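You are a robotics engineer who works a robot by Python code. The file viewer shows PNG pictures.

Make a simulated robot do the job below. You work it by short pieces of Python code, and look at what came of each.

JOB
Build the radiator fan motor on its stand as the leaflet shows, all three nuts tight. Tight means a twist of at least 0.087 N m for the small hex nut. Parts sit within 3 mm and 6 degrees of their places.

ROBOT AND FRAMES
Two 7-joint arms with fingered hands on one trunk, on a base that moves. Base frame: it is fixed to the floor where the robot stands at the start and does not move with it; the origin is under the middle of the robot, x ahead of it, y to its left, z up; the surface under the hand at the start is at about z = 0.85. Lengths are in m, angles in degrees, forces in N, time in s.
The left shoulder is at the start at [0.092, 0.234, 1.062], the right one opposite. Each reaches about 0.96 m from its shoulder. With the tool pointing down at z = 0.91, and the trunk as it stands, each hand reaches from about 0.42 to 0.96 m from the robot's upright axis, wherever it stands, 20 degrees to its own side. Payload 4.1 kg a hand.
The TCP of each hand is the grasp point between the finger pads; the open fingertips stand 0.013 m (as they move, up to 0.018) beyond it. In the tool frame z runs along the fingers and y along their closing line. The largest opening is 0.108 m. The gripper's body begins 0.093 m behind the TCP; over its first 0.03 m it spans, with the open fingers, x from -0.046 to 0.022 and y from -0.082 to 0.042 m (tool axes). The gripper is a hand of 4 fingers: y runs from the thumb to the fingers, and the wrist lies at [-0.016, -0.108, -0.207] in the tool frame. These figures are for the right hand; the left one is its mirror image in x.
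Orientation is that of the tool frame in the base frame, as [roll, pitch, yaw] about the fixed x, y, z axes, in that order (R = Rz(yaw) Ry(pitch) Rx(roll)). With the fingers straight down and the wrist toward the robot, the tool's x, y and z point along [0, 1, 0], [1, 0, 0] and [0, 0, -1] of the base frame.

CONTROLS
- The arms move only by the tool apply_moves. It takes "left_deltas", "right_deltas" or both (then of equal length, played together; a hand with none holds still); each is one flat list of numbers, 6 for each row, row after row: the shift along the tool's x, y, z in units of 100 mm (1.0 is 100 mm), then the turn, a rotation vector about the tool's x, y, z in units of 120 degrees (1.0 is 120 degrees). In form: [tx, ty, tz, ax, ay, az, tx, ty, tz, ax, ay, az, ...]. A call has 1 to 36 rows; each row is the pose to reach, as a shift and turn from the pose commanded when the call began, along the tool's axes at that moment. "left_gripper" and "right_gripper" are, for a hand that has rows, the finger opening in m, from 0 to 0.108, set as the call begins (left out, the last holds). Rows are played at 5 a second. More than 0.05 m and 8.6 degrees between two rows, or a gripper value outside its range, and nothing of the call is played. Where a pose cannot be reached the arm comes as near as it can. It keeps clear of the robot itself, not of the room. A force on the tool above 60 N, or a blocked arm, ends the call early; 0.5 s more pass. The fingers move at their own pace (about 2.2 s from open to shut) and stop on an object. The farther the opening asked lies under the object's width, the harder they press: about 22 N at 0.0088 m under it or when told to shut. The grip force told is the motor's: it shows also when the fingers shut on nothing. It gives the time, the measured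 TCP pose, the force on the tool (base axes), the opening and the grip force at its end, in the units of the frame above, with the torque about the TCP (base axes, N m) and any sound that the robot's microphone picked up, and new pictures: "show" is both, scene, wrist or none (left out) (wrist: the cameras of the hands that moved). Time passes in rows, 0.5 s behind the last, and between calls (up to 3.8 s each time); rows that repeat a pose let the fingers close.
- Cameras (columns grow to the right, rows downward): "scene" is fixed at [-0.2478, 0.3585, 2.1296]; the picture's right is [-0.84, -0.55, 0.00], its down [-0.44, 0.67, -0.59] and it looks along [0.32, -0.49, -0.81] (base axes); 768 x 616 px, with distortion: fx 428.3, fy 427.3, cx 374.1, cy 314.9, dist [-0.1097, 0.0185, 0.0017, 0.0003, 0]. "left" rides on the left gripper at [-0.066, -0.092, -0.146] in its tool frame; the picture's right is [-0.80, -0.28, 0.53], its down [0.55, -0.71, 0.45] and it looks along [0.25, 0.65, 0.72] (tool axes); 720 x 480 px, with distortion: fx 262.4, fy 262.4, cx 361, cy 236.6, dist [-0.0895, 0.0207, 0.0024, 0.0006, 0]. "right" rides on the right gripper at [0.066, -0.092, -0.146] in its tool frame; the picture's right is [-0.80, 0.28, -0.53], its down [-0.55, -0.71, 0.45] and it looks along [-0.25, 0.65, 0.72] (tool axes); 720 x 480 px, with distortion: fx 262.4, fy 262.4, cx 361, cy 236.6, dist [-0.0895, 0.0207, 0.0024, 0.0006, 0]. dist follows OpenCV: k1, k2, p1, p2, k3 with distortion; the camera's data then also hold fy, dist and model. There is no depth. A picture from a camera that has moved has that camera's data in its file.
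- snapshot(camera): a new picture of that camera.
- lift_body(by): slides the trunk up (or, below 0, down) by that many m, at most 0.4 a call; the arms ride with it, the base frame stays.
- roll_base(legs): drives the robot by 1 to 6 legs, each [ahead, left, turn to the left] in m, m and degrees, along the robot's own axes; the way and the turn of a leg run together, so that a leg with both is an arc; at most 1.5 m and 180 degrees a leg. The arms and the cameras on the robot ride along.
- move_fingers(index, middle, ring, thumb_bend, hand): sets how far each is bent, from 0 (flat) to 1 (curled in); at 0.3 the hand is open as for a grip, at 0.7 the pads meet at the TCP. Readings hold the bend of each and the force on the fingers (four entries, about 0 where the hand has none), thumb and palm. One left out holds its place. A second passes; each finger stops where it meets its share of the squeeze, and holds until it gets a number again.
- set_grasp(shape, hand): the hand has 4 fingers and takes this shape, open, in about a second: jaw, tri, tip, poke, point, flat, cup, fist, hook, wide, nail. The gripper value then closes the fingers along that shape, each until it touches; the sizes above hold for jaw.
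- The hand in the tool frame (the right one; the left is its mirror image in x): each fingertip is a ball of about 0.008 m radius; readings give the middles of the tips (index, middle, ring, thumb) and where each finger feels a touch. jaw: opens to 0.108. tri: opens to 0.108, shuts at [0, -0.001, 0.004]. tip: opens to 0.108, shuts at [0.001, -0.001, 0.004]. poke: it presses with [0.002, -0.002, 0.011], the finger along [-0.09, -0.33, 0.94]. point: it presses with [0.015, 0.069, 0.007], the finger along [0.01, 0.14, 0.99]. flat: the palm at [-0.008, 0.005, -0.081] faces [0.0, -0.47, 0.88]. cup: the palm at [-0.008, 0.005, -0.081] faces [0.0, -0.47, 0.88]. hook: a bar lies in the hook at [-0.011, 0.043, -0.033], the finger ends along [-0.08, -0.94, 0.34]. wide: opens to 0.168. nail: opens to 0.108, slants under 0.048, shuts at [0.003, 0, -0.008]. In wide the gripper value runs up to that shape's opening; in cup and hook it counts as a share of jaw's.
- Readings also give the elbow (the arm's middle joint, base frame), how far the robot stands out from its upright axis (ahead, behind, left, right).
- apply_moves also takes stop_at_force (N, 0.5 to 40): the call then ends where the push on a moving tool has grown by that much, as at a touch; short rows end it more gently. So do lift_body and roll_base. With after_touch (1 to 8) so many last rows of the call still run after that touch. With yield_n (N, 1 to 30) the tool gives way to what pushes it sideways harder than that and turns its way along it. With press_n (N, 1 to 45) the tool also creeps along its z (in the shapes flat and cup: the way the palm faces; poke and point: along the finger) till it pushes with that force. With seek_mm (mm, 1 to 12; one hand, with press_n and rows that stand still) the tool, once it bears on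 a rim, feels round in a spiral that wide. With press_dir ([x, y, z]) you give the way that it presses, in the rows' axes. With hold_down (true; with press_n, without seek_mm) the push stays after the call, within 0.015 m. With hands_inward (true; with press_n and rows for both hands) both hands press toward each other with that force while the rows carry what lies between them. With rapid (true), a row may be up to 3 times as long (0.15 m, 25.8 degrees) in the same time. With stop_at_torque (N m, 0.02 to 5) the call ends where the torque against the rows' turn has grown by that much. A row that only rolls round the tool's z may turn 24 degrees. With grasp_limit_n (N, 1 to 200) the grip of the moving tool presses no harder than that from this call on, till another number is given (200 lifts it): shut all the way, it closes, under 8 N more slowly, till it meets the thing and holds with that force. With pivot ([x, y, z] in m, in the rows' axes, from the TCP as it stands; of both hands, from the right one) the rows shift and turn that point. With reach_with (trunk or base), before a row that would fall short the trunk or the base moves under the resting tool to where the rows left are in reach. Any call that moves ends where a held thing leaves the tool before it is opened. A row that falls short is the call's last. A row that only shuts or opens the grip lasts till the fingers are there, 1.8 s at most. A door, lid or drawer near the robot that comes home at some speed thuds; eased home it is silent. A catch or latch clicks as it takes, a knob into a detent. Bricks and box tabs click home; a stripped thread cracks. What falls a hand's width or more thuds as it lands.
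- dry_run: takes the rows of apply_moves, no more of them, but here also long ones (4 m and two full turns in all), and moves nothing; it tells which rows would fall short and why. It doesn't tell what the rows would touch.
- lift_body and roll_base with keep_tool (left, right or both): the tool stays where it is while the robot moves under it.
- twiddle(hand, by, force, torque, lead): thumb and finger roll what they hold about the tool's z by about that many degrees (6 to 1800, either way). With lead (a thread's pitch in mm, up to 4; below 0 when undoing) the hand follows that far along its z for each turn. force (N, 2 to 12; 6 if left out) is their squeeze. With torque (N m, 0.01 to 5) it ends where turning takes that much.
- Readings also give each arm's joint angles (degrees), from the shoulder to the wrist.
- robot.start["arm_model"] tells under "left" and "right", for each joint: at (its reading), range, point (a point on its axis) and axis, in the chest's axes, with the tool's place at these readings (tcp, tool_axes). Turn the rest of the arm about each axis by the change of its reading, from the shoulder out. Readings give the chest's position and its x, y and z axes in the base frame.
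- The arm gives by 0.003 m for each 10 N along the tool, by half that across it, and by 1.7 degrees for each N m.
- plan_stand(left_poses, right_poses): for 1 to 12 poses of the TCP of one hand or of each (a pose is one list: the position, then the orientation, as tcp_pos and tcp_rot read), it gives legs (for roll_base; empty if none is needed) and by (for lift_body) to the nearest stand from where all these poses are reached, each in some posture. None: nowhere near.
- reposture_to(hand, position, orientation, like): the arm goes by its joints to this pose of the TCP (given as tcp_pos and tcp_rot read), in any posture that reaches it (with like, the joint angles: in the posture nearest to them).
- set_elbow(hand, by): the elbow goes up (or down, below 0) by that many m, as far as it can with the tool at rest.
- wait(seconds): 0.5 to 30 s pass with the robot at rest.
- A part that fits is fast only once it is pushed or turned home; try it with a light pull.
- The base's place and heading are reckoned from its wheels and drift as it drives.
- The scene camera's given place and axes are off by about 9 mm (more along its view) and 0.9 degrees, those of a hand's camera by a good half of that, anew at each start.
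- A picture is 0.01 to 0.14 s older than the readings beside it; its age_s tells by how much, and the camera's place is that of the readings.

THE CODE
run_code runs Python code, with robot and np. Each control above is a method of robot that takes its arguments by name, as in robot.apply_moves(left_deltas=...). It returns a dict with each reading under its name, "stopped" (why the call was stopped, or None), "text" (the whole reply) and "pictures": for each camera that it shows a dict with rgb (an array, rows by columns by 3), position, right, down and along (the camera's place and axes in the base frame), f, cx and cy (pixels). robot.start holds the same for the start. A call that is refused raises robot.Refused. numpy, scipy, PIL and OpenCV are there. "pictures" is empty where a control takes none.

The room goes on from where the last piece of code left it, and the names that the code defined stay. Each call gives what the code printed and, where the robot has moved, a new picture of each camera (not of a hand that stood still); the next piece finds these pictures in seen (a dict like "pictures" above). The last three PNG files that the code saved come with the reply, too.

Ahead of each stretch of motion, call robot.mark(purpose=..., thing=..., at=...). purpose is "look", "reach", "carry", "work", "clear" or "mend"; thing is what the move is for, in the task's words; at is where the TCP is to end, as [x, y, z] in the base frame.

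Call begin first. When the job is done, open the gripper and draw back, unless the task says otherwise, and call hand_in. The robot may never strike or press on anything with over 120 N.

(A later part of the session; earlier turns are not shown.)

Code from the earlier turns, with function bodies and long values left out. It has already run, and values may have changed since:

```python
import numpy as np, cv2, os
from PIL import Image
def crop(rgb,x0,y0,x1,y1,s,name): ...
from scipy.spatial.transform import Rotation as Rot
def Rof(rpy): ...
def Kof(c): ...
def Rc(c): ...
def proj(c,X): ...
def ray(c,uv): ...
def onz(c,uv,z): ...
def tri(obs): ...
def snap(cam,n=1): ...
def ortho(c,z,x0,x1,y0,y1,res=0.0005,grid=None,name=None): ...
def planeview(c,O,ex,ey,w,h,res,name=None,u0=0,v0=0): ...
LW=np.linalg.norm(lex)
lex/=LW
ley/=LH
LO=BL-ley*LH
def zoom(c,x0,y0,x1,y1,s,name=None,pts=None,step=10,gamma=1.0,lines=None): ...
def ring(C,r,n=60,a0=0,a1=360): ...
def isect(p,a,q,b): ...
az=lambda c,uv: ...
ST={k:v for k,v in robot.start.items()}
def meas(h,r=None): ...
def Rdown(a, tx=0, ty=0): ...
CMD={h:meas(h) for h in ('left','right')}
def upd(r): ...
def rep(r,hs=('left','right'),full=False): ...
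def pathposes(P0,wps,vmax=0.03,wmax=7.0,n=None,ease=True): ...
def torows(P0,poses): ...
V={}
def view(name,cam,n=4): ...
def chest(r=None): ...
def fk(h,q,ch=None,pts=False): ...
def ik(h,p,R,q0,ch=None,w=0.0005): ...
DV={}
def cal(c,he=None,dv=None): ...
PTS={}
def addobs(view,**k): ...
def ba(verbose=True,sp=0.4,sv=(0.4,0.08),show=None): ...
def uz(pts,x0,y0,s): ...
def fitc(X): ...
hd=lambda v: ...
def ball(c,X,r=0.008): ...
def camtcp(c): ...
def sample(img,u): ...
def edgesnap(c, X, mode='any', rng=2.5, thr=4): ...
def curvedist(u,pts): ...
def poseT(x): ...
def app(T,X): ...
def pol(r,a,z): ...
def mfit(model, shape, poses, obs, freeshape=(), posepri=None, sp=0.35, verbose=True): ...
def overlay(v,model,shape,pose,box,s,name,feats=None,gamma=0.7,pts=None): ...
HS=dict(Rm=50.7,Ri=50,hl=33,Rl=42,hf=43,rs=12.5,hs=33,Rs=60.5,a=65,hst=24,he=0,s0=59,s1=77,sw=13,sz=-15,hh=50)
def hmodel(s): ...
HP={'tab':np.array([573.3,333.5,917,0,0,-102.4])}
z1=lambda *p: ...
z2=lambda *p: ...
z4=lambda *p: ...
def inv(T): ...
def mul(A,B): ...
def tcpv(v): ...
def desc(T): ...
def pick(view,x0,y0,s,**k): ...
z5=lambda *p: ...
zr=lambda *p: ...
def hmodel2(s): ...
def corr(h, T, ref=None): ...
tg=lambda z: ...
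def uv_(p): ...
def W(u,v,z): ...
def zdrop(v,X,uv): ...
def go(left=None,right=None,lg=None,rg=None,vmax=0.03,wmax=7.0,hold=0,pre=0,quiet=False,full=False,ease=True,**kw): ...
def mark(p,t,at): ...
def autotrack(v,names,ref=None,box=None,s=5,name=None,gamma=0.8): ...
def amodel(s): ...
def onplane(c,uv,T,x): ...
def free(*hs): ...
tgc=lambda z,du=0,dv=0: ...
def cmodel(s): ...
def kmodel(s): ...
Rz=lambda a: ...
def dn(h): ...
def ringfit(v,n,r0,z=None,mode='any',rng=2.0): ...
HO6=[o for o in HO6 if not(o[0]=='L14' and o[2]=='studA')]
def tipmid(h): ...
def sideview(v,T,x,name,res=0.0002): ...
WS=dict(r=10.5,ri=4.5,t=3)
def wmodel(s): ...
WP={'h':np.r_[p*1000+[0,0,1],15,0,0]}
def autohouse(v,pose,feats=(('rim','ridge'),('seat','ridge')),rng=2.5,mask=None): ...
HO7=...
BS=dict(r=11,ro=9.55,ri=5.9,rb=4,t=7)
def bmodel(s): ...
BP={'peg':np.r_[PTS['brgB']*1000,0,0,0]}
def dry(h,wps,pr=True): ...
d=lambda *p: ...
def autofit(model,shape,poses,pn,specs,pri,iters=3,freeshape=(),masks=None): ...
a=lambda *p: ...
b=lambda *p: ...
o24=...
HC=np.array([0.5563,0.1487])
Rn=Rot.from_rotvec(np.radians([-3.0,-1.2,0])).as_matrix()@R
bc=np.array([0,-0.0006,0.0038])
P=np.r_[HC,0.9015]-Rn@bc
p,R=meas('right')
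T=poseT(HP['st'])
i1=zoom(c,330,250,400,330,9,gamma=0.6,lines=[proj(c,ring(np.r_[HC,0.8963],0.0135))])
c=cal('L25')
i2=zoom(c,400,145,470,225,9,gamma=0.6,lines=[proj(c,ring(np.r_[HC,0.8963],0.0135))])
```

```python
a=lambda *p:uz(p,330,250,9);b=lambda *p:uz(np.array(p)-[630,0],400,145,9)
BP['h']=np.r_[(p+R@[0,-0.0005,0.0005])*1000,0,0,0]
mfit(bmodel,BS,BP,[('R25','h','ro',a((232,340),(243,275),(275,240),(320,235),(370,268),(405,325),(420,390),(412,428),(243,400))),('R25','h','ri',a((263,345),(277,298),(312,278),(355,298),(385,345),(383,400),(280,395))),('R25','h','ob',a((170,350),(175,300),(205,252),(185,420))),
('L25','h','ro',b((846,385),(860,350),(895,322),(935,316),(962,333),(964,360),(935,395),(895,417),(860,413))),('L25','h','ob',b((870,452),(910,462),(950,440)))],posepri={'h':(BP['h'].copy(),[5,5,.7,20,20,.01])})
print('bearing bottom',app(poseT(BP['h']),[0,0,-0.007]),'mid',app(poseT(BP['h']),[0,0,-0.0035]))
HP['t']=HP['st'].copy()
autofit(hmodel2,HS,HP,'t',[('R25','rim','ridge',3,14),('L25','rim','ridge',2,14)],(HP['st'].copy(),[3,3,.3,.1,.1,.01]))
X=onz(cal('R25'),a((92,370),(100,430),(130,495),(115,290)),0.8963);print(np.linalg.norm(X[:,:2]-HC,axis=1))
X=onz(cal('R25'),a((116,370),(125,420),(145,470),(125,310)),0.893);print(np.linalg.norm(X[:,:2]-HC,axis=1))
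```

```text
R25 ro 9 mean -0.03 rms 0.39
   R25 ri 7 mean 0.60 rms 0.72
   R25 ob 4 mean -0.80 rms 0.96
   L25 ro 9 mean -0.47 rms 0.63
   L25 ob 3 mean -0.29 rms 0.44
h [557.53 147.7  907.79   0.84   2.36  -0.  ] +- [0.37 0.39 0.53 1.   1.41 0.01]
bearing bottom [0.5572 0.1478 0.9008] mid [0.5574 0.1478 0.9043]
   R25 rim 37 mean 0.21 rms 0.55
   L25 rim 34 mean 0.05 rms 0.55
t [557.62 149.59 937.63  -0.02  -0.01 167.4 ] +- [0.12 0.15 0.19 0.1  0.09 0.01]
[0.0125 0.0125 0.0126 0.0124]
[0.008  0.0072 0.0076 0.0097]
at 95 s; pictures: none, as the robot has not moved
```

```python
free('right');p,R=CMD['right']
r=go(right=[(p+[-0.0005,0.0006,0.0],R)],hold=1,quiet=True)
r=go(right=[CMD['right']],rg=0.027,hold=2,full=True)
view('R26','right');view('L26','left');DV['L26']=DV['L14'];V['L26']['tcp']=V['L14']['tcp']
c=cal('R26');i1=zoom(c,325,250,395,330,9,gamma=0.6);c=cal('L26');i2=zoom(c,400,145,470,225,9,gamma=0.6)
Image.fromarray(np.hstack([i1,i2])).save('a.png')
```

```text
t 97.8 stopped: None
  > right joints allow a turn about the tool's z of: [40.0, -70.0]
right [0.5582, 0.1503, 0.9078] [178.7, 8.1, 84.8] F [0.4, 0.4, 0.6] T [0.0, 0.05, 0.0] open 0.0271 grip 0.0
   tips [[0.0, 0.0216, 0.0038], [-0.0088, -0.0041, -0.053], [-0.0271, -0.0063, -0.0594], [-0.0015, -0.0221, 0.0031]] ff [0.1, 0.1, 0.1, 0.1, 0.0, 0.0] bend [0.59, 0.94, 0.95, 0.6] 
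   q [117.0, 9.1, -105.4, 82.3, -99.3, 70.9, -77.2] elbow [0.4277, -0.1009, 1.3074]
   meas-cmd mm [ 0.5  1.1 -1.2] deg [ 0. -0. -0.] meanF [-0.01, -0.09, 0.17] touch None
at 98 s; pictures: scene, right, a.png
```

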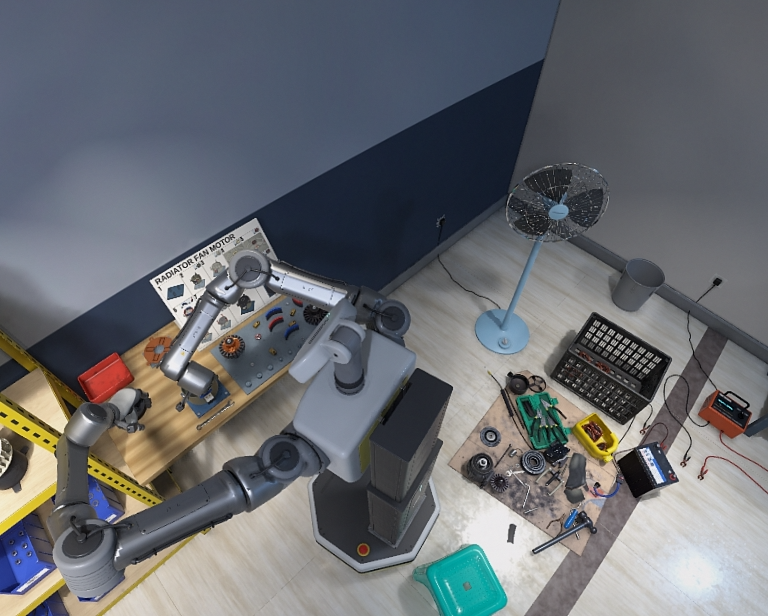

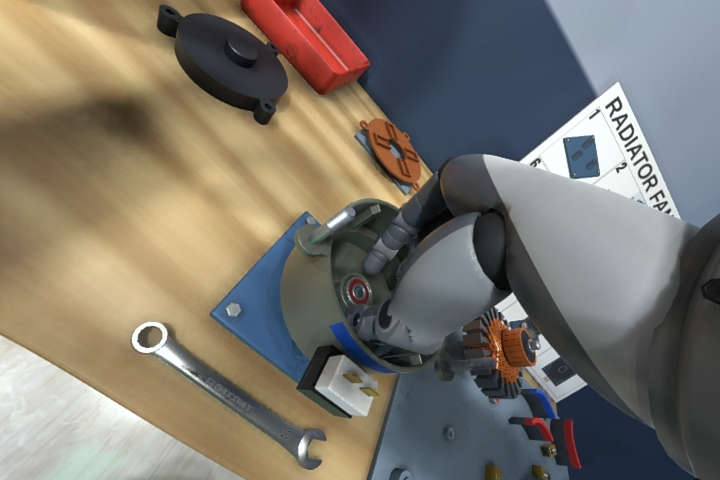

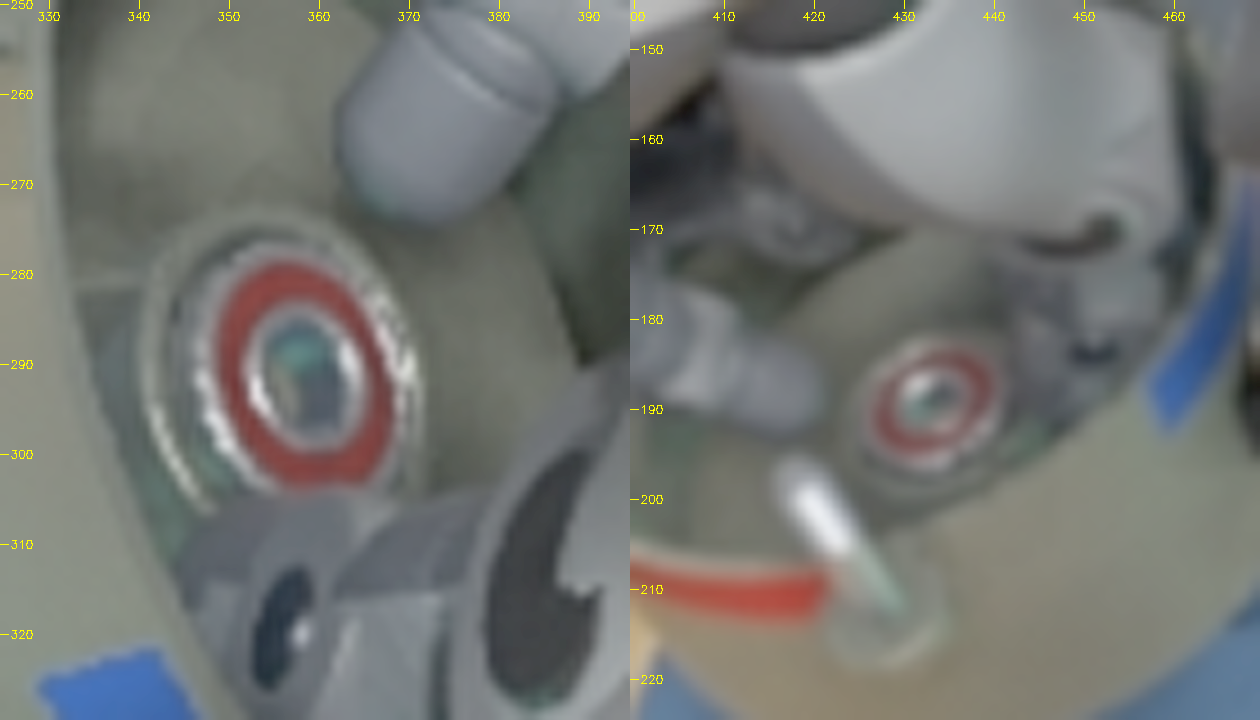

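```python
def redmask(c,box):
    im=c['rgb'].astype(float);return im[...,0]-0.5*(im[...,1]+im[...,2])
def redview(v):
    c=dict(V[v]);im=c['rgb'].astype(float);g=np.clip((im[...,0]-0.5*(im[...,1]+im[...,2]))*3,0,255).astype(np.uint8);c['rgb']=np.stack([g]*3,-1);V[v+'r']=c
    if v in DV: DV[v+'r']=DV[v]
    return v+'r'
BP['s']=np.array([556.5,148.7,899.5,0,0,0.])
autofit(bmodel,BS,BP,'s',[(redview('R26'),'ro','+',2.5,15),('R26r','ri','-',2,15),(redview('L26'),'ro','+',2,15),('L26r','ri','-',1.5,10)],(BP['s'].copy(),[3,3,5,15,15,.01]))
i1=overlay('R26',bmodel,BS,BP['s'],(335,268,380,313),13,None,feats=['ro','ri']);i2=overlay('L26',bmodel,BS,BP['s'],(410,168,455,213),13,None,feats=['ro','ri'])
Image.fromarray(np.hstack([i1,i2])).save('a.png')
```

```text
Traceback (most recent call last):
  File "code72", line 9, in <module>
    autofit(bmodel,BS,BP,'s',[(redview('R26'),'ro','+',2.5,15),('R26r','ri','-',2,15),(redview('L26'),'ro','+',2,15),('L26r','ri','-',1.5,10)],(BP['s'].copy(),[3,3,5,15,15,.01]))
    ~~~~~~~^^^^^^^^^^^^^^^^^^^^^^^^^^^^^^^^^^^^^^^^^^^^^^^^^^^^^^^^^^^^^^^^^^^^^^^^^^^^^^^^^^^^^^^^^^^^^^^^^^^^^^^^^^^^^^^^^^^^^^^^^^^^^^^^^^^^^^^^^^^^^^^^^^^^^^^^^^^^^^^^^^^^^^^
  File "code67", line 12, in autofit
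    with contextlib.redirect_stdout(io.StringIO()): mfit(model,shape,poses,ob,posepri={pn:pri},verbose=False,freeshape=freeshape)
                                                    ~~~~^^^^^^^^^^^^^^^^^^^^^^^^^^^^^^^^^^^^^^^^^^^^^^^^^^^^^^^^^^^^^^^^^^^^^^^^^
  File "code18", line 30, in mfit
    pn=[p for p in poses if any(o[1]==p for o in obs)];x0=np.r_[[shape[k] for k in freeshape],np.concatenate([poses[p] for p in pn])];ns=len(freeshape)
                                                                                              ~~~~~~~~~~~~~~^^^^^^^^^^^^^^^^^^^^^^^^
ValueError: need at least one array to concatenate
at 98 s; pictures: none, as the robot has not moved
```

```python
autofit(bmodel,BS,BP,'s',[(redview('R26'),'ro','-',2.5,15),('R26r','ri','+',2,15),(redview('L26'),'ro','-',2,15),('L26r','ri','+',1.5,10)],(BP['s'].copy(),[3,3,5,15,15,.01]))
i1=overlay('R26',bmodel,BS,BP['s'],(335,268,380,313),13,None,feats=['ro','ri']);i2=overlay('L26',bmodel,BS,BP['s'],(410,168,455,213),13,None,feats=['ro','ri'])
Image.fromarray(np.hstack([i1,i2])).save('a.png')
```

```text
R26r ro 45 mean -0.25 rms 0.48
   R26r ri 36 mean 0.29 rms 0.69
   L26r ro 47 mean -0.16 rms 0.64
   L26r ri 28 mean -0.15 rms 0.63
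s [554.39 152.55 903.9    2.31   6.23   0.  ] +- [0.46 0.55 0.78 1.25 1.07 0.01]
at 98 s; pictures: a.png
```

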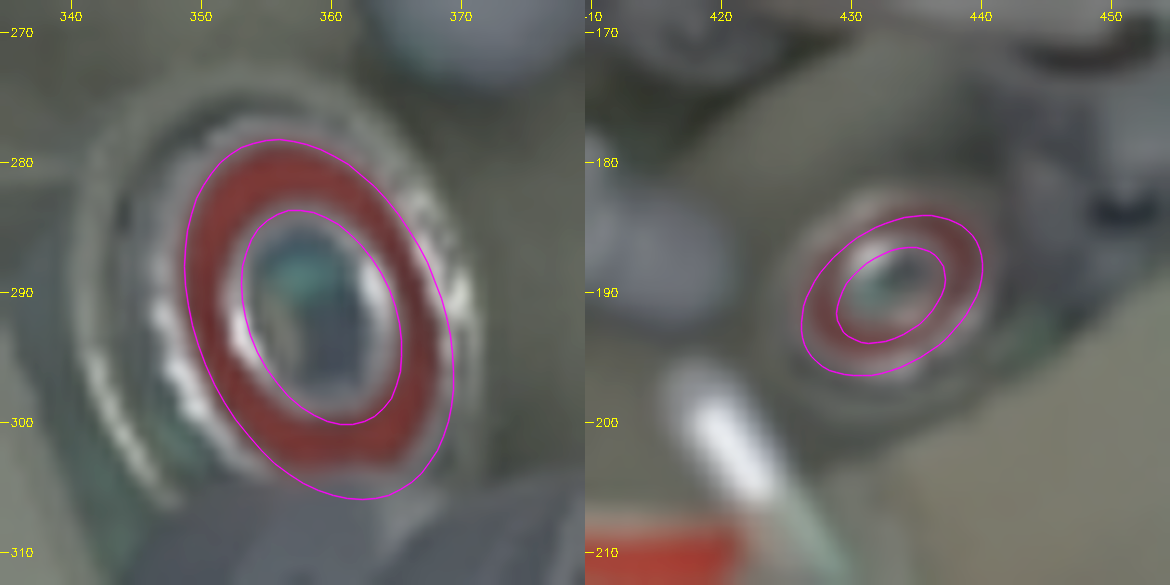

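```python
free('right');Rp=Rdown(-5)
mark('work','bearing',np.r_[HC,0.912])
r=go(right=[(np.r_[HC+[0.0003,0],0.918],Rp)],vmax=0.006,wmax=4.5,quiet=True);free('right')
r=go(right=[CMD['right']],rg=0.002,hold=2,quiet=True,grasp_limit_n=200)
print(r['right_fingertips'])
r=go(right=[CMD['right']],hold=8,press_n=12,full=True)
p,R=meas('right');print([p+R@np.array(t) for t in r['right_touch'] if t])
view('R27','right');zoom(V['R27'],325,250,395,330,9,'a.png',gamma=0.6)
```

```text
[[0.002, 0.0023, 0.0039], [-0.0089, -0.0036, -0.0555], [-0.0267, -0.0071, -0.0648], [0.0011, -0.0072, 0.0031]]
t 103.3 stopped: None
  > right joints allow a turn about the tool's z of: [70.0, -60.0]
right [0.5563, 0.1489, 0.9123] [179.6, -0.3, 85.0] F [0.1, -0.8, 12.1] T [0.04, 0.01, 0.04] open 0.0001 grip 21.9
   tips [[0.002, 0.0023, 0.0039], [-0.0084, -0.0022, -0.0621], [-0.0269, -0.0039, -0.0714], [0.0021, -0.0065, 0.0022]] ff [0.0, 0.0, 0.1, 0.0, 0.0, 0.0] bend [0.7, 1.0, 1.0, 0.7] 
   q [115.9, 13.9, -104.2, 88.0, -103.1, 65.6, -70.6] elbow [0.4345, -0.134, 1.3122]
   meas-cmd mm [0. 0. 0.] deg [0. 0. 0.] meanF [0.31, -0.79, 9.78] touch None
Traceback (most recent call last):
  File "code74", line 8, in <module>
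    p,R=meas('right');print([p+R@np.array(t) for t in r['right_touch'] if t])
                                                      ~^^^^^^^^^^^^^^^
KeyError: 'right_touch'
at 103 s; pictures: scene, right
```

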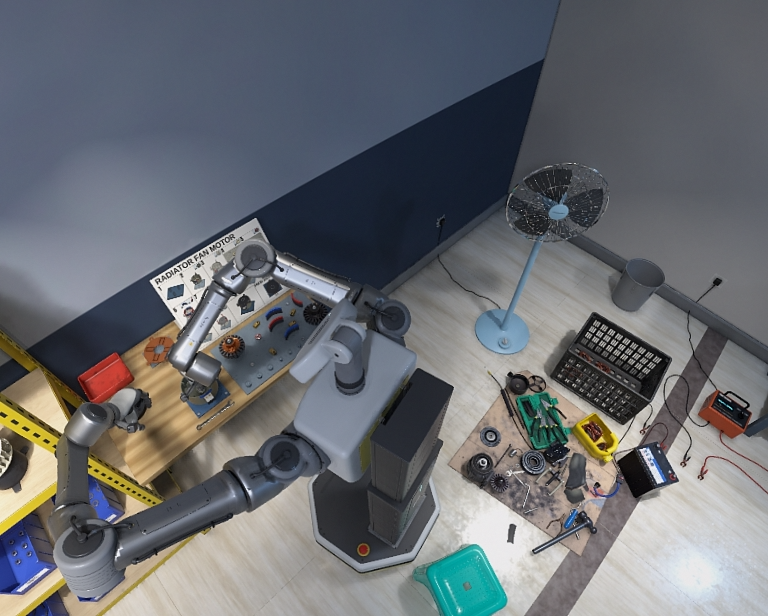

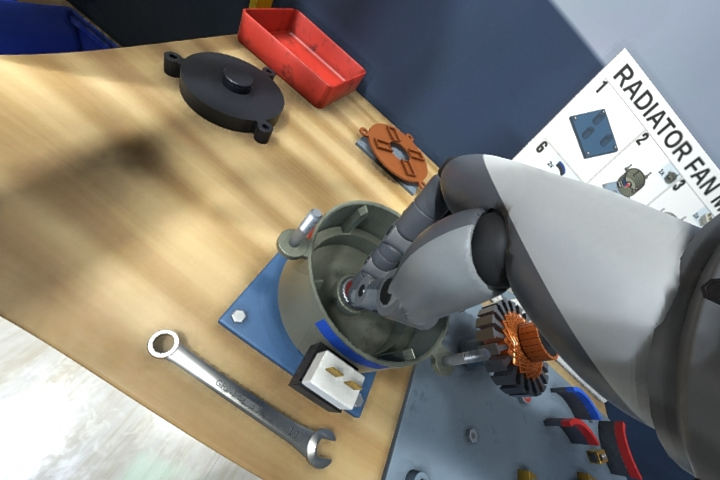

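```python
zoom(V['R19'],480,320,630,480,7,'a.png',gamma=0.7)
zoom(V['R0'],70,350,305,480,5.5,'b.png',gamma=0.7)
zoom(V['R22'],365,85,495,180,9,'c.png',gamma=0.7)
```

```text
at 103 s; pictures: a.png, b.png, c.png
```

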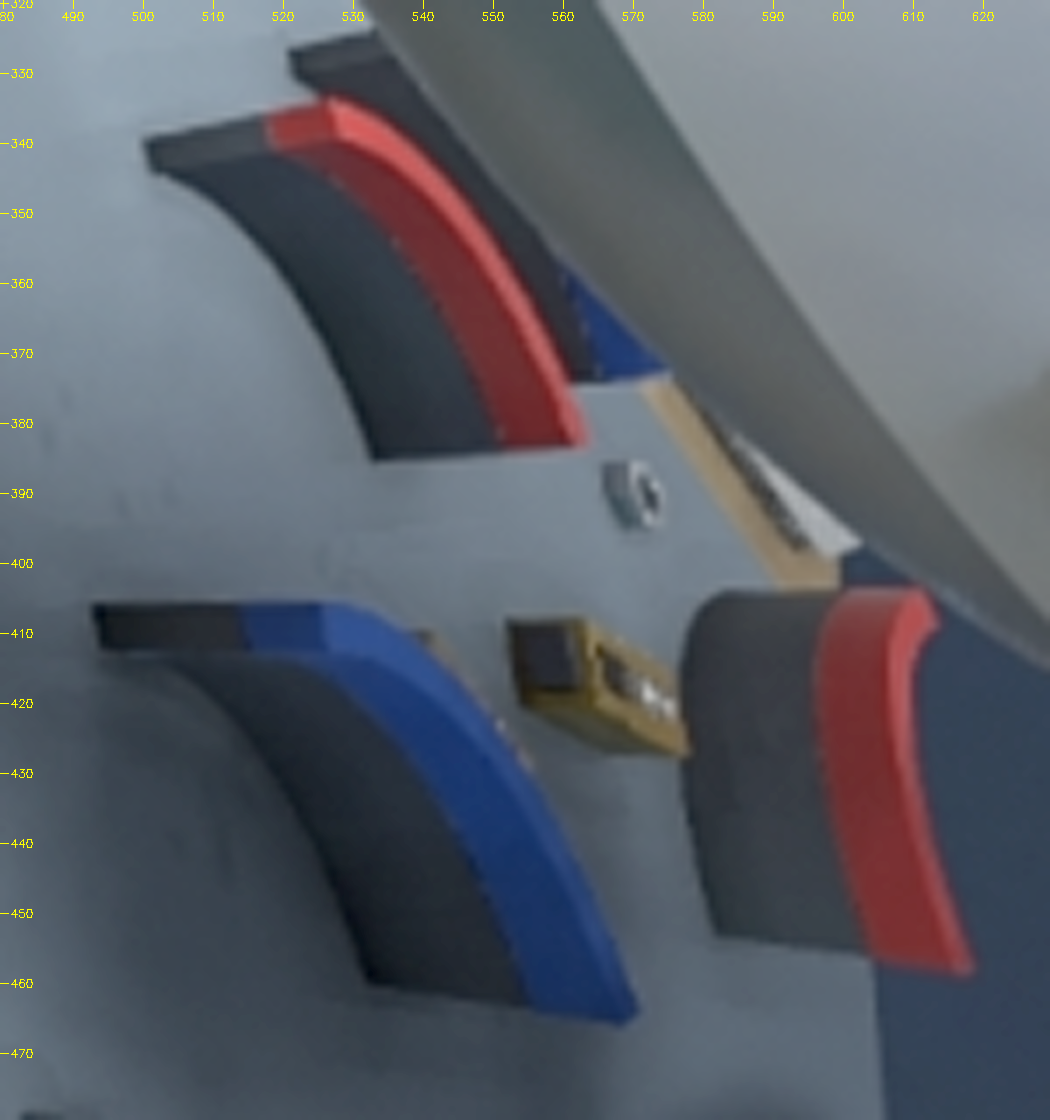

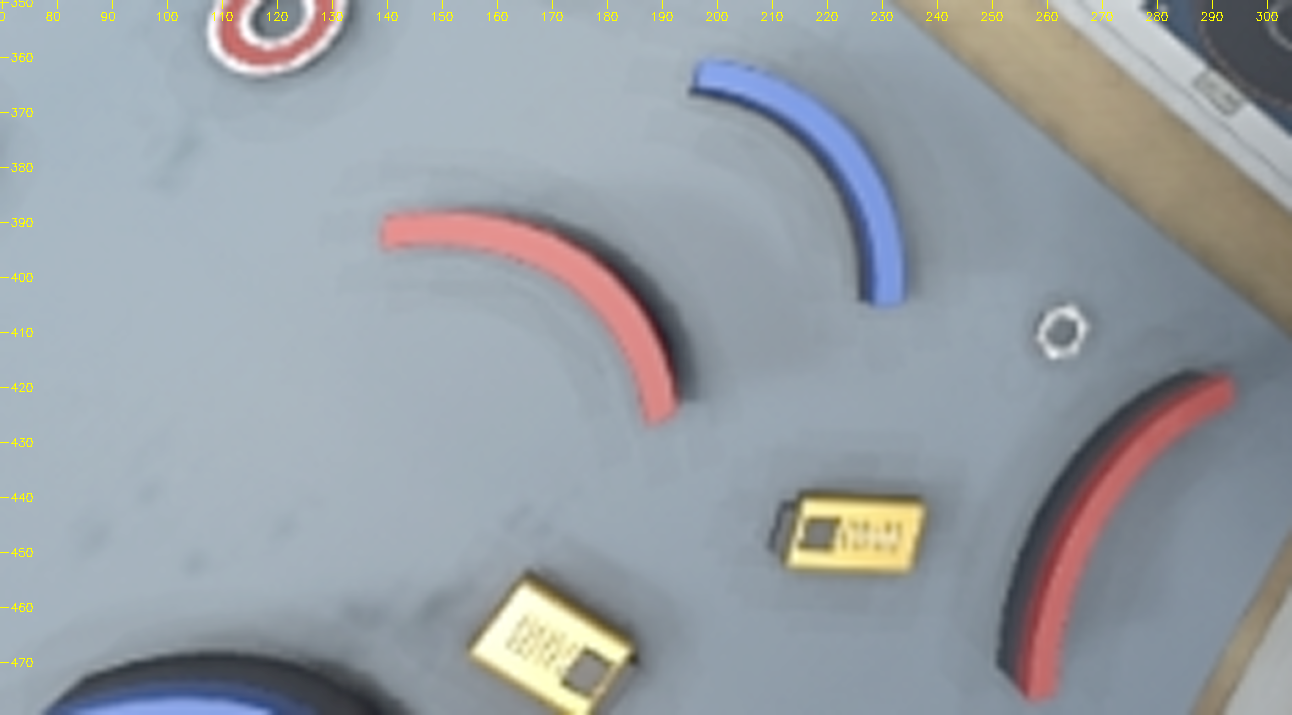

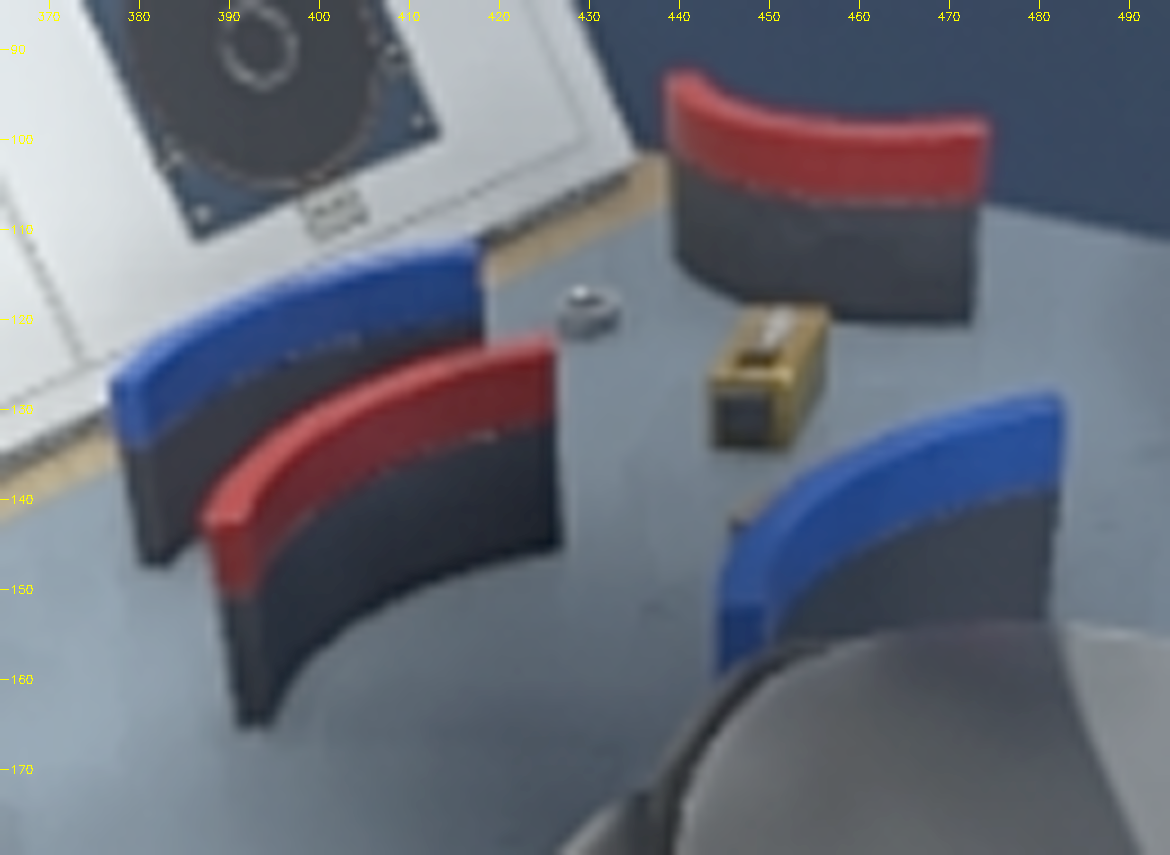

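```python
pick('R22',365,85,9,nutA=(588,300),br3w=(760,359));pick('R19',480,320,7,nutA=(647,494),br3w=(618,672))
for v in('R19','R22'):
    for n,r0 in (('peg1',None),):pass
zz=lambda v,n:proj(cal(v),PTS[n])
MS=dict(ri=43.5,ro=49.5,a=39,h=27)
def mmodel(s):
    M={}
    for nm,r in (('i',s['ri']),('o',s['ro'])):
        for zn,z in (('',0),('b',-s['h'])):
            M[nm+zn]=ring((0,0,z),r,30,-s['a'],s['a'])
            M[nm+zn+'L']=pol(r,s['a'],z);M[nm+zn+'R']=pol(r,-s['a'],z)
    return M
a=lambda *p:uz(p,480,320,7);b=lambda *p:uz(p,70,350,5.5);d=lambda *p:uz(p,365,85,9)
MP={'r1':np.array([490,-185,883,0,0,-12.]),'b1':np.array([540,-205,883,0,0,-22.]),'b2':np.array([420,-190,883,0,0,-10.]),'r2':np.array([525,-360,883,0,0,80.])}
MO=[('R0','r1','oL',b((384,213))[0]),('R0','r1','iL',b((381,249))[0]),('R0','r1','oR',b((680,410))[0]),('R0','r1','iR',b((647,427))[0]),('R0','r1','o',b((450,212),(530,226),(600,274),(650,340))),('R0','r1','i',b((450,245),(520,259),(580,301),(625,365))),
('R19','r1','obL',a((143,143))[0]),('R19','r1','ibL',a((151,171))[0]),('R19','r1','ibR',a((372,462))[0]),('R19','r1','oL',a((335,97))[0]),('R19','r1','iL',a((340,135))[0]),('R19','r1','oR',a((590,440))[0]),('R19','r1','ib',a((240,225),(310,320))),
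('R22','r1','oL',d((203,520))[0]),('R22','r1','obL',d((237,726))[0]),('R22','r1','ibL',d((271,727))[0]),('R22','r1','ibR',d((563,546))[0]),('R22','r1','oR',d((553,337))[0]),
('R0','b1','oL',b((699,60))[0]),('R0','b1','iL',b((694,88))[0]),('R0','b1','oR',b((905,303))[0]),('R0','b1','iR',b((873,305))[0]),('R0','b1','o',b((760,66),(830,106),(880,175),(902,245))),('R0','b1','i',b((750,97),(810,135),(850,190),(870,250))),
('R19','b1','obL',a((289,50))[0]),('R19','b1','ibL',a((295,78))[0]),('R22','b1','oL',d((109,385))[0]),('R22','b1','obL',d((141,566))[0]),('R22','b1','oR',d((478,240))[0]),
('R0','r2','oR',b((1228,374))[0]),('R0','r2','iR',b((1236,400))[0]),('R0','r2','iL',b((1053,697))[0]),('R0','r2','oL',b((1028,701))[0]),('R0','r2','obL',b((998,662))[0]),('R0','r2','i',b((1170,440),(1110,505),(1068,600))),
('R19','r2','obL',a((718,934))[0]),('R19','r2','iL',a((976,972))[0]),('R19','r2','iR',a((937,625))[0]),('R19','r2','ob',a((683,680),(690,800))),('R22','r2','obL',d((972,323))[0]),('R22','r2','oL',d((990,127))[0]),('R22','r2','oR',d((665,78))[0]),
('R19','b2','obL',a((92,604))[0]),('R19','b2','ibL',a((100,648))[0]),('R19','b2','oL',a((322,603))[0]),('R19','b2','iL',a((328,655))[0]),('R19','b2','ibR',a((369,982))[0]),('R19','b2','oR',a((639,1012))[0]),('R19','b2','iR',a((622,1025))[0]),('R19','b2','ib',a((230,710),(310,830))),
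('R22','b2','oL',d((716,603))[0]),('R22','b2','iL',d((764,603))[0]),('R22','b2','oR',d((1057,393))[0]),('R22','b2','o',d((790,478),(900,425)))]
e=lambda *p:uz(p,230,270,4)
MO+=[('R11','b2','obL',e((555,633))[0]),('R11','b2','ibL',e((552,667))[0]),('R11','b1','oL',e((968,256))[0]),('R11','b1','obL',e((872,280))[0]),('R11','b1','oR',e((1104,526))[0]),('R11','r1','oR',e((992,567))[0]),('R11','r1','ibR',e((863,567))[0]),('R11','r1','obL',e((713,322))[0])]
mfit(mmodel,MS,MP,MO,freeshape=list(MS),posepri={k:(v.copy(),[50,50,5,.05,.05,50]) for k,v in MP.items()},verbose=False)
for k in MP: print(k,'mid top',app(poseT(MP[k]),[0.0465,0,0]))
# ribs
T=poseT(HP['st'])
for v,pts,o in (('R14',[(390,90),(430,72),(443,108),(405,126)],(260,220,6)),('R24',[(392,92),(440,72),(453,115),(405,132),(605,923),(665,917),(680,970),(620,980)],(290,200,6))):
    for z in (-2,-5):
        X=onz(cal(v),uz(pts,*o),0.937+z/1000);d_=X[:,:2]-HC
        print(v,z,np.round(np.linalg.norm(d_,axis=1)*1000,1),np.round((np.degrees(np.arctan2(d_[:,1],d_[:,0]))+12.6+180)%360-180,1))
```

```text
{'ri': '45.68+-0.51', 'ro': '50.73+-0.49', 'a': '39.37+-0.44', 'h': '29.20+-0.13'}
r1 [ 493.26 -183.1   885.79   -0.     -0.01   -8.39] +- [0.57 0.18 0.15 0.05 0.05 0.19]
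b1 [ 533.31 -205.29  885.78   -0.     -0.    -21.12] +- [0.55 0.27 0.22 0.05 0.05 0.27]
b2 [ 424.49 -187.75  885.5     0.01   -0.01   -7.41] +- [0.61 0.35 0.23 0.05 0.05 0.2 ]
r2 [ 529.63 -352.29  885.68    0.     -0.     77.32] +- [0.26 0.61 0.19 0.05 0.05 0.29]
r1 mid top [ 0.5393 -0.1899  0.8858]
b1 mid top [ 0.5767 -0.222   0.8858]
b2 mid top [ 0.4706 -0.1937  0.8855]
r2 mid top [ 0.5398 -0.3069  0.8857]
R14 -2 [48.8 50.4 45.1 43.6] [51.2 43.1 43.  51.5]
R14 -5 [49.9 51.9 46.5 44.6] [48.7 40.8 40.4 48.8]
R24 -2 [47.5 50.4 44.7 42.5 44.1 45.  50.2 49.4] [  54.7   44.7   44.3   55.2 -143.5 -132.8 -132.8 -142.4]
R24 -5 [48.9 52.4 46.6 43.7 44.2 45.6 50.9 49.6] [  51.2   41.5   40.7   51.2 -139.8 -129.1 -129.5 -139.1]
at 103 s; pictures: none, as the robot has not moved
```

```python
def slot(az,r=0.047,z=0.95): return np.r_[HC+r*np.array([np.cos(np.radians(az)),np.sin(np.radians(az))]),z]
def magpt(k,da=0,z=0.885): 
    return np.r_[app(poseT(MP[k]),pol((MS['ri']+MS['ro'])/2000,da,0))[:2],z]
def chain(h,seq):
    # seq of (pos,heading[,tx,ty]); inserts steps so that the turn direction is kept
    w=[];ph=hd(CMD[h][1][:,1]);pp=CMD[h][0]
    for s in seq:
        n=int(abs(s[1]-ph)//60)+1
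        for i in range(1,n+1): w.append((pp+(np.array(s[0])-pp)*i/n,Rdown(ph+(s[1]-ph)*i/n,*s[2:])))
        ph=s[1];pp=np.array(s[0])
    t=dry(h,w,False);print(len(w),t[:420])
up=(np.r_[HC,1.0],-5)
print('b1');chain('right',[up,(magpt('b1',16,0.95),-5),(magpt('b1',16),-5),(magpt('b1',16,1.0),-5),(slot(3.4,z=1.0),3.4),(slot(3.4),3.4)])
print('b2');chain('right',[up,(magpt('b2',0,0.98),-187.4),(magpt('b2'),-187.4),(magpt('b2',0,1.0),-187.4),(slot(167.4,z=1.0),-12.6),(slot(167.4),-12.6)])
print('b2 alt');chain('right',[up,(magpt('b2',0,0.98),-7.4),(magpt('b2'),-7.4),(magpt('b2',0,1.0),-7.4),(slot(167.4,z=1.0),-192.6),(slot(167.4),-192.6)])
print('r1 right slot');chain('right',[up,(magpt('r1',0,0.98),-8.4),(magpt('r1'),-8.4),(magpt('r1',0,1.0),-8.4),(slot(-102.6,z=1.0),-102.6),(slot(-102.6),-102.6)])
print('r1 left slot');chain('right',[up,(magpt('r1',0,0.98),-8.4),(magpt('r1'),-8.4),(magpt('r1',0,1.0),-8.4),(slot(77.4,z=1.0),77.4),(slot(77.4),77.4)])
print('r2 left slot');chain('right',[up,(magpt('r2',0,0.98),-102.7),(magpt('r2'),-102.7),(magpt('r2',0,1.0),-102.7),(slot(77.4,z=1.0),-102.6),(slot(77.4),-102.6)])
print('r2 right slot');chain('right',[up,(magpt('r2',0,0.98),-102.7),(magpt('r2'),-102.7),(magpt('r2',0,1.0),-102.7),(slot(-102.6,z=1.0),77.4),(slot(-102.6),77.4)])
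print('r2 77');chain('right',[up,(magpt('r2',0,0.98),77.3),(magpt('r2'),77.3),(magpt('r2',0,1.0),77.3),(slot(77.4,z=1.0),77.4),(slot(77.4),77.4)])
```

```text
b1
6 every row is in reach
b2
11 right hand would fall short: row 5, 6, 7, 8 (row 5: joint 7 at its end (1 is at the shoulder); short by 0.033 m and 120.0 degrees; another posture of the arm reaches the last pose; with reach_with the robot looks for a place from which the rows are in reach)
b2 alt
9 right hand would fall short: row 8, 9 (row 8: joint 7 at its end (1 is at the shoulder); short by 0.027 m and 94.0 degrees; another posture of the arm reaches the last pose; with reach_with the robot looks for a place from which the rows are in reach)
r1 right slot
7 every row is in reach
r1 left slot
7 right hand would fall short: row 6, 7 (row 6: joint 7 at its end (1 is at the shoulder); short by 0.047 m and 11.0 degrees; another posture of the arm reaches the last pose; with reach_with the robot looks for a place from which the rows are in reach)
r2 left slot
7 right hand would fall short: row 6, 7 (row 6: the arm would meet the robot's body; short by 0.034 m and 0.0 degrees; no clear posture reaches the last pose from here; it does with the base 0.071 m ahead and 0.071 to the left; it does with the tool turned by [15.0, -3.0, 0.0] degrees about the base axes; with reach_with the robot looks for a place from which the rows are in reach)
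r2 right slot
10 right hand would fall short: row 9, 10 (row 9: joint 7 at its end (1 is at the shoulder); short by 0.024 m and 11.0 degrees; another posture of the arm reaches the last pose; with reach_with the robot looks for a place from which the rows are in reach)
r2 77
7 right hand would fall short: row 3, 4, 5, 6, 7 (row 3: joint 7 at its end (1 is at the shoulder); short by 0.156 m and 29.0 degrees; another posture of the arm reaches the last pose; with reach_with the robot looks for a place from which the rows are in reach)
at 103 s; pictures: scene
```

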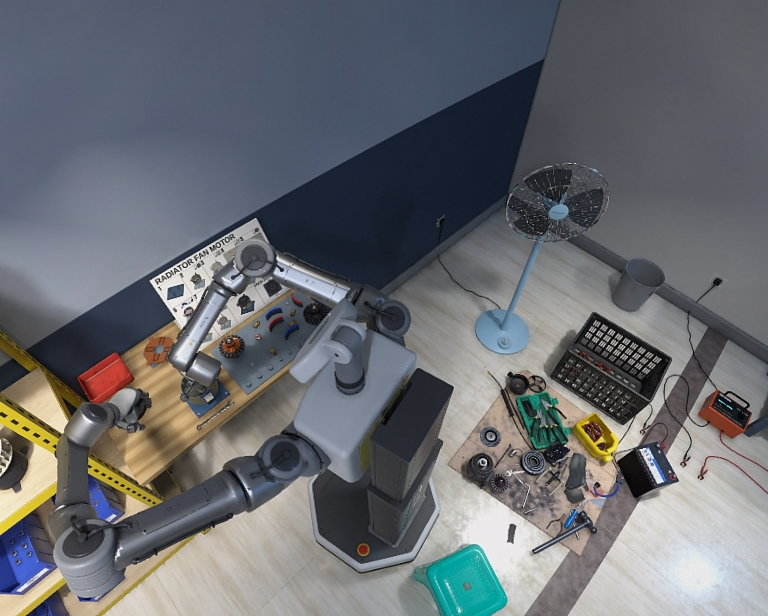

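```python
def torows(P0,poses):
    rows=[];prev=np.zeros(3)
    for p,R in poses:
        v=Rot.from_matrix(P0[1].T@R).as_rotvec();a=np.linalg.norm(v)
        if a>1e-6:
            alt=v*(a-2*np.pi)/a
            if np.linalg.norm(alt-prev)<np.linalg.norm(v-prev): v=alt
        prev=v
        rows+=list((P0[1].T@(p-P0[0]))/0.1)+list(np.degrees(v)/120)
    return [float(x) for x in rows]
print('b2');chain('right',[up,(magpt('b2',0,0.98),-187.4),(magpt('b2'),-187.4),(magpt('b2',0,1.0),-187.4),(slot(167.4,z=1.0),-12.6),(slot(167.4),-12.6)])
print('b2 alt');chain('right',[up,(magpt('b2',0,0.98),-7.4),(magpt('b2'),-7.4),(magpt('b2',0,1.0),-7.4),(slot(167.4,z=1.0),-192.6),(slot(167.4),-192.6)])
q=np.array(ST['right_joint angles'])
for a_ in range(-5,-200,-15):
    t=min(1,(-5-a_)/90);p=np.r_[HC,1.0]*(1-t)+magpt('b2',0,0.95)*t
    q,e=ik('right',p,Rdown(a_),q);J=fk('right',q,pts=True)[2];print(a_,np.round(q),round(e,1),np.round(J[3],2),np.round(J[5],2))
```

```text
b2
11 every row is in reach
b2 alt
9 every row is in reach
-5 [121.  19. -99.  87. -96.  69. -80.] 0.0 [ 0.42 -0.15  1.36] [0.45 0.14 1.21]
-20 [ 122.   22. -103.   94.  -93.   75.  -65.] 0.0 [ 0.42 -0.17  1.37] [0.44 0.11 1.2 ]
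-35 [ 122.   26. -106.   99.  -90.   80.  -52.] 0.0 [ 0.42 -0.19  1.37] [0.43 0.08 1.19]
-50 [ 122.   29. -109.  103.  -86.   83.  -40.] 0.0 [ 0.42 -0.22  1.38] [0.43 0.05 1.18]
-65 [ 120.   34. -112.  107.  -82.   85.  -29.] 0.0 [ 0.42 -0.25  1.37] [0.44 0.01 1.17]
-80 [ 119.   39. -116.  109.  -78.   86.  -20.] 0.0 [ 0.41 -0.29  1.37] [ 0.45 -0.03  1.17]
-95 [ 117.   46. -121.  111.  -75.   87.  -13.] 0.0 [ 0.41 -0.34  1.36] [ 0.47 -0.08  1.16]
-110 [ 116.   46. -121.  106.  -68.   88.   -5.] 0.0 [ 0.41 -0.34  1.36] [ 0.49 -0.09  1.16]
-125 [ 114.   46. -123.  103.  -60.   89.    3.] 0.0 [ 0.41 -0.35  1.35] [ 0.52 -0.1   1.16]
-140 [ 113.   48. -124.  100.  -53.   88.   11.] 0.0 [ 0.41 -0.36  1.34] [ 0.54 -0.11  1.16]
-155 [ 112.   50. -125.   98.  -46.   87.   19.] 0.0 [ 0.41 -0.37  1.33] [ 0.56 -0.13  1.16]
-170 [ 111.   52. -126.   97.  -40.   84.   28.] 0.0 [ 0.4  -0.39  1.33] [ 0.58 -0.16  1.16]
-185 [ 110.   55. -127.   97.  -35.   80.   37.] 0.0 [ 0.39 -0.41  1.33] [ 0.58 -0.19  1.16]
at 103 s; pictures: scene
```

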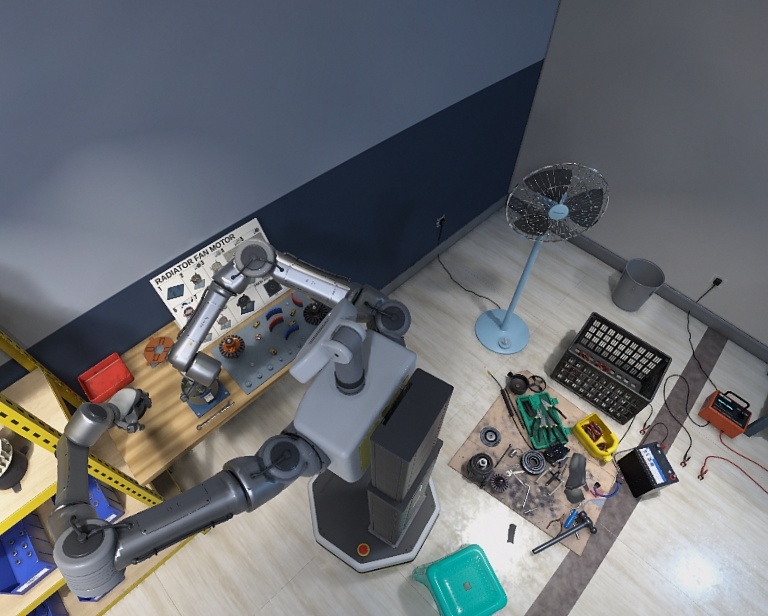

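```python
PIN=np.array([0.001,-0.001,0.0035])
def magpick(k,da,hdg,z=0.8805):
    R=Rdown(hdg);return magpt(k,da,z)-R@PIN,R
CMD['right']=(meas('right')[0]-[0,0,0.003],meas('right')[1])
Pg,Rg=magpick('b1',-19,MP['b1'][5]-19)
mark('reach','blue magnet',Pg)
r=go(right=[(np.r_[HC,0.965],Rdown(-5)),((0.553,0.10,1.0),Rdown(-10)),((0.555,-0.07,0.995),Rdown(-25)),(Pg+[0,0.01,0.06],Rg),(Pg+[0,0,0.028],Rg)],rg=0.024,vmax=0.035,hold=1,full=True);free('right')
view('R28','right');view('L28','left');DV['L28']=DV['L14'];V['L28']['tcp']=V['L14']['tcp']
overlay('R28',mmodel,MS,MP['b1'],(270,220,430,400),6,'a.png',feats=['i','o','ib','iL','oL','ibL'])
zoom(V['L28'],405,160,465,220,10,'b.png',gamma=0.7)
```

```text
t 107.4 stopped: None
  > right joints allow a turn about the tool's z of: [270.0, -60.0]
right [0.5693, -0.238, 0.9121] [-179.7, 0.1, 49.8] F [0.3, -0.2, -0.6] T [0.0, 0.02, 0.02] open 0.0232 grip 0.2
   tips [[-0.0001, 0.0198, 0.0034], [-0.0085, -0.004, -0.0504], [-0.0265, -0.0083, -0.0602], [-0.0012, -0.0202, 0.0029]] ff [0.0, 0.1, 0.0, 0.1, 0.0, 0.1] bend [0.61, 0.93, 0.95, 0.62] 
   q [112.4, 57.2, -119.9, 114.1, -110.4, 69.5, -56.9] elbow [0.3854, -0.4161, 1.3408]
   meas-cmd mm [-1.  -0.2  0.1] deg [ 0.12  0.29 -0.08] meanF None touch None
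at 107 s; pictures: scene, right, a.png, b.png
```

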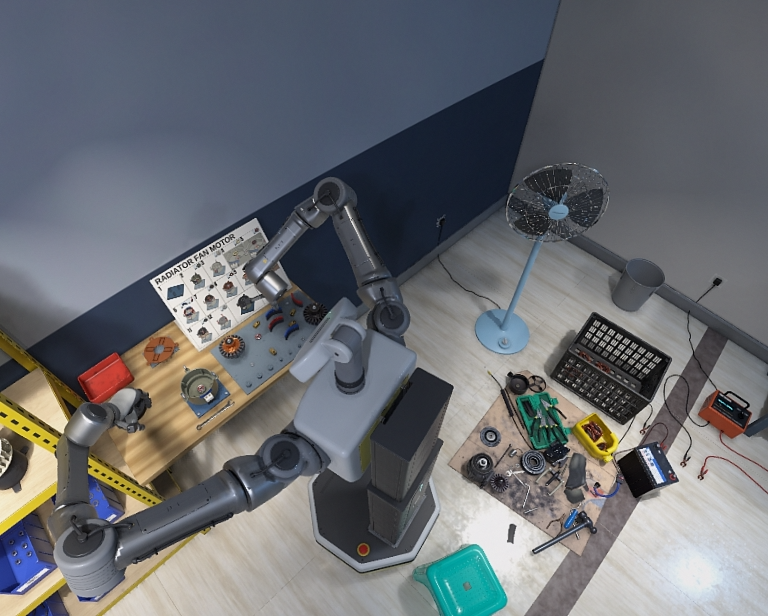

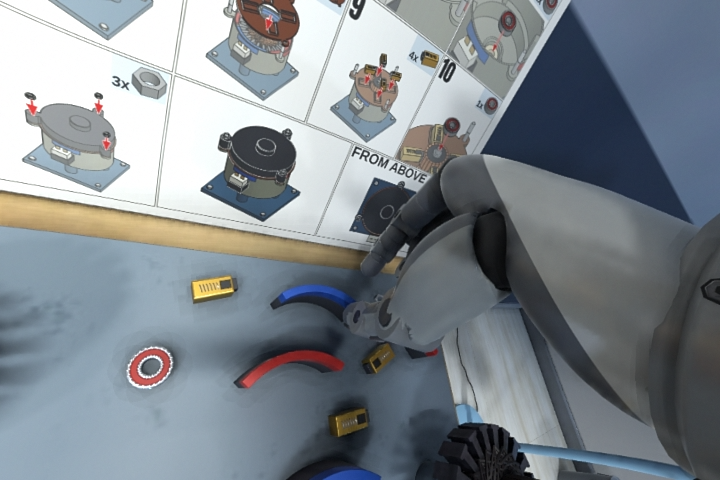

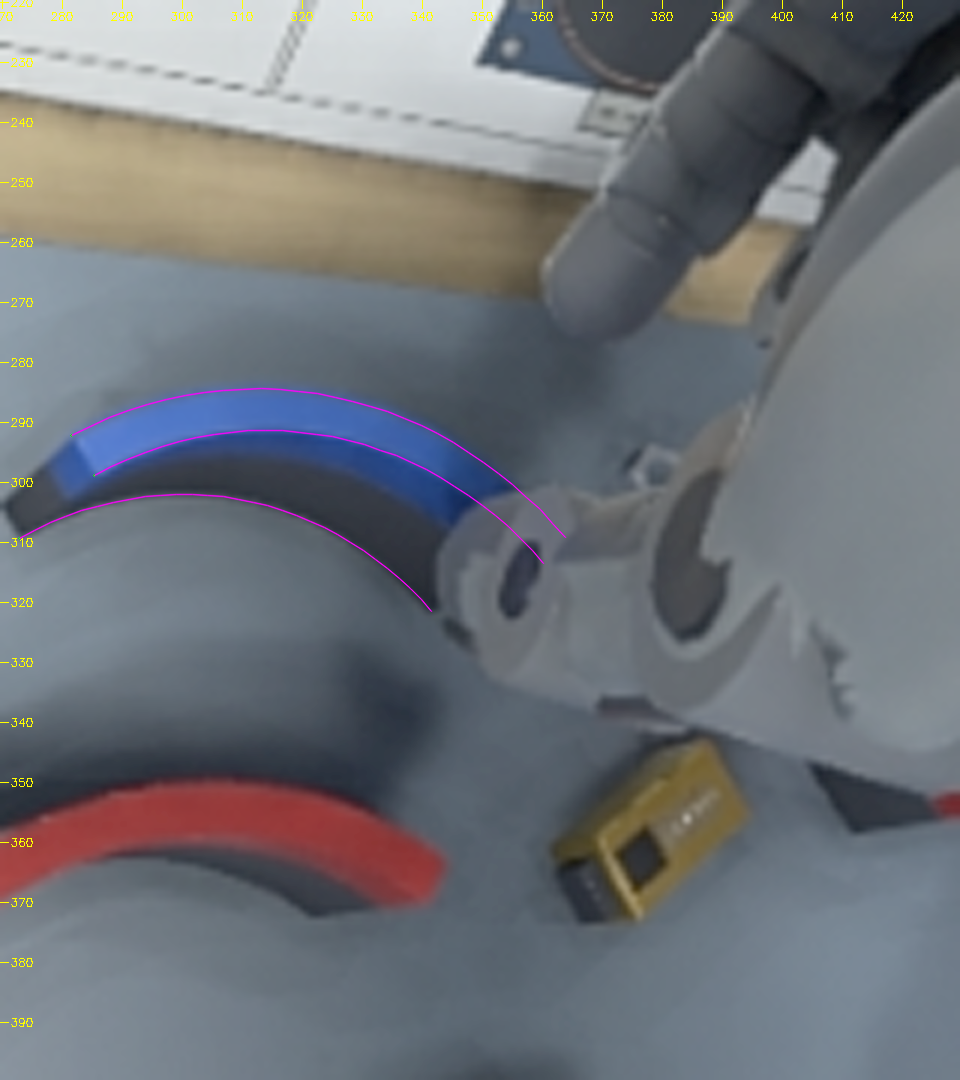

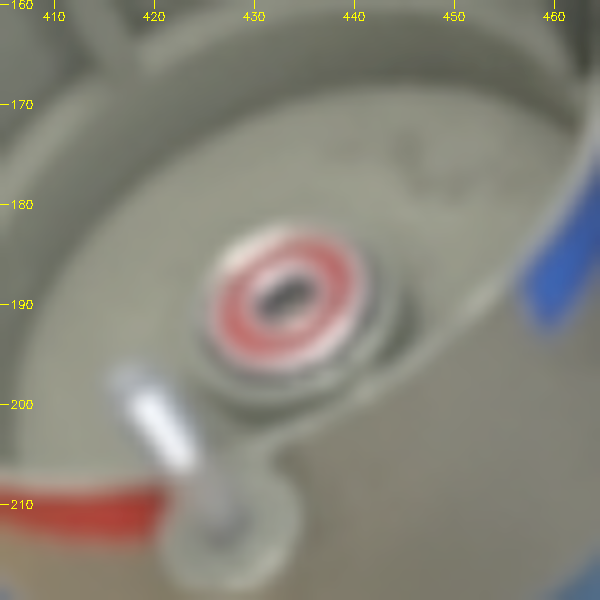

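```python
planeview(cal('R28'),LO,lex,ley,LW,0.23,0.00016,'c.png',u0=0.24,v0=0.03)
r=go(right=[(Pg,Rg)],vmax=0.012,hold=1);free('right')
r=go(right=[(Pg,Rg)],rg=0.0,grasp_limit_n=12,hold=3,full=True);free('right')
view('R29','right')
overlay('R29',mmodel,MS,MP['b1'],(270,220,430,360),6,'a.png',feats=['i','o','ib','iL','oL','ibL'])
```

```text
t 108.3 stopped: None
  > right joints allow a turn about the tool's z of: [280.0, -70.0]
right [0.5704, -0.2383, 0.8844] [179.7, 0.5, 49.8] F [-0.8, 0.8, -0.5] T [0.0, 0.01, 0.0] open 0.0232 grip 0.0
   meas-cmd mm [ 0.1 -0.5  0.4] deg [-0.58  0.09 -0.08] meanF None touch None
t 109.5 stopped: None
  > right joints allow a turn about the tool's z of: [280.0, -70.0]
right [0.5706, -0.2379, 0.8843] [-179.9, 0.0, 49.8] F [1.0, -0.3, 0.8] T [0.0, -0.02, 0.02] open 0.0 grip 11.0
   tips [[0.0022, 0.0089, 0.0047], [-0.0085, -0.004, -0.0504], [-0.0265, -0.0083, -0.0602], [0.0009, -0.0117, 0.0035]] ff [1.8, 0.0, 0.1, 0.0, 1.4, 0.0] bend [0.67, 0.93, 0.95, 0.69] 
   q [109.1, 55.3, -120.1, 113.5, -113.8, 68.8, -53.8] elbow [0.3971, -0.4112, 1.3203]
   meas-cmd mm [ 0.3 -0.1  0.3] deg [ 0.06  0.08 -0.08] meanF [0.14, 0.07, 0.35] touch [[0.0008, 0.0023, 0.0044], None, None, [0.0012, -0.0025, 0.0039]]
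at 109 s; pictures: scene, right, c.png, a.png
```

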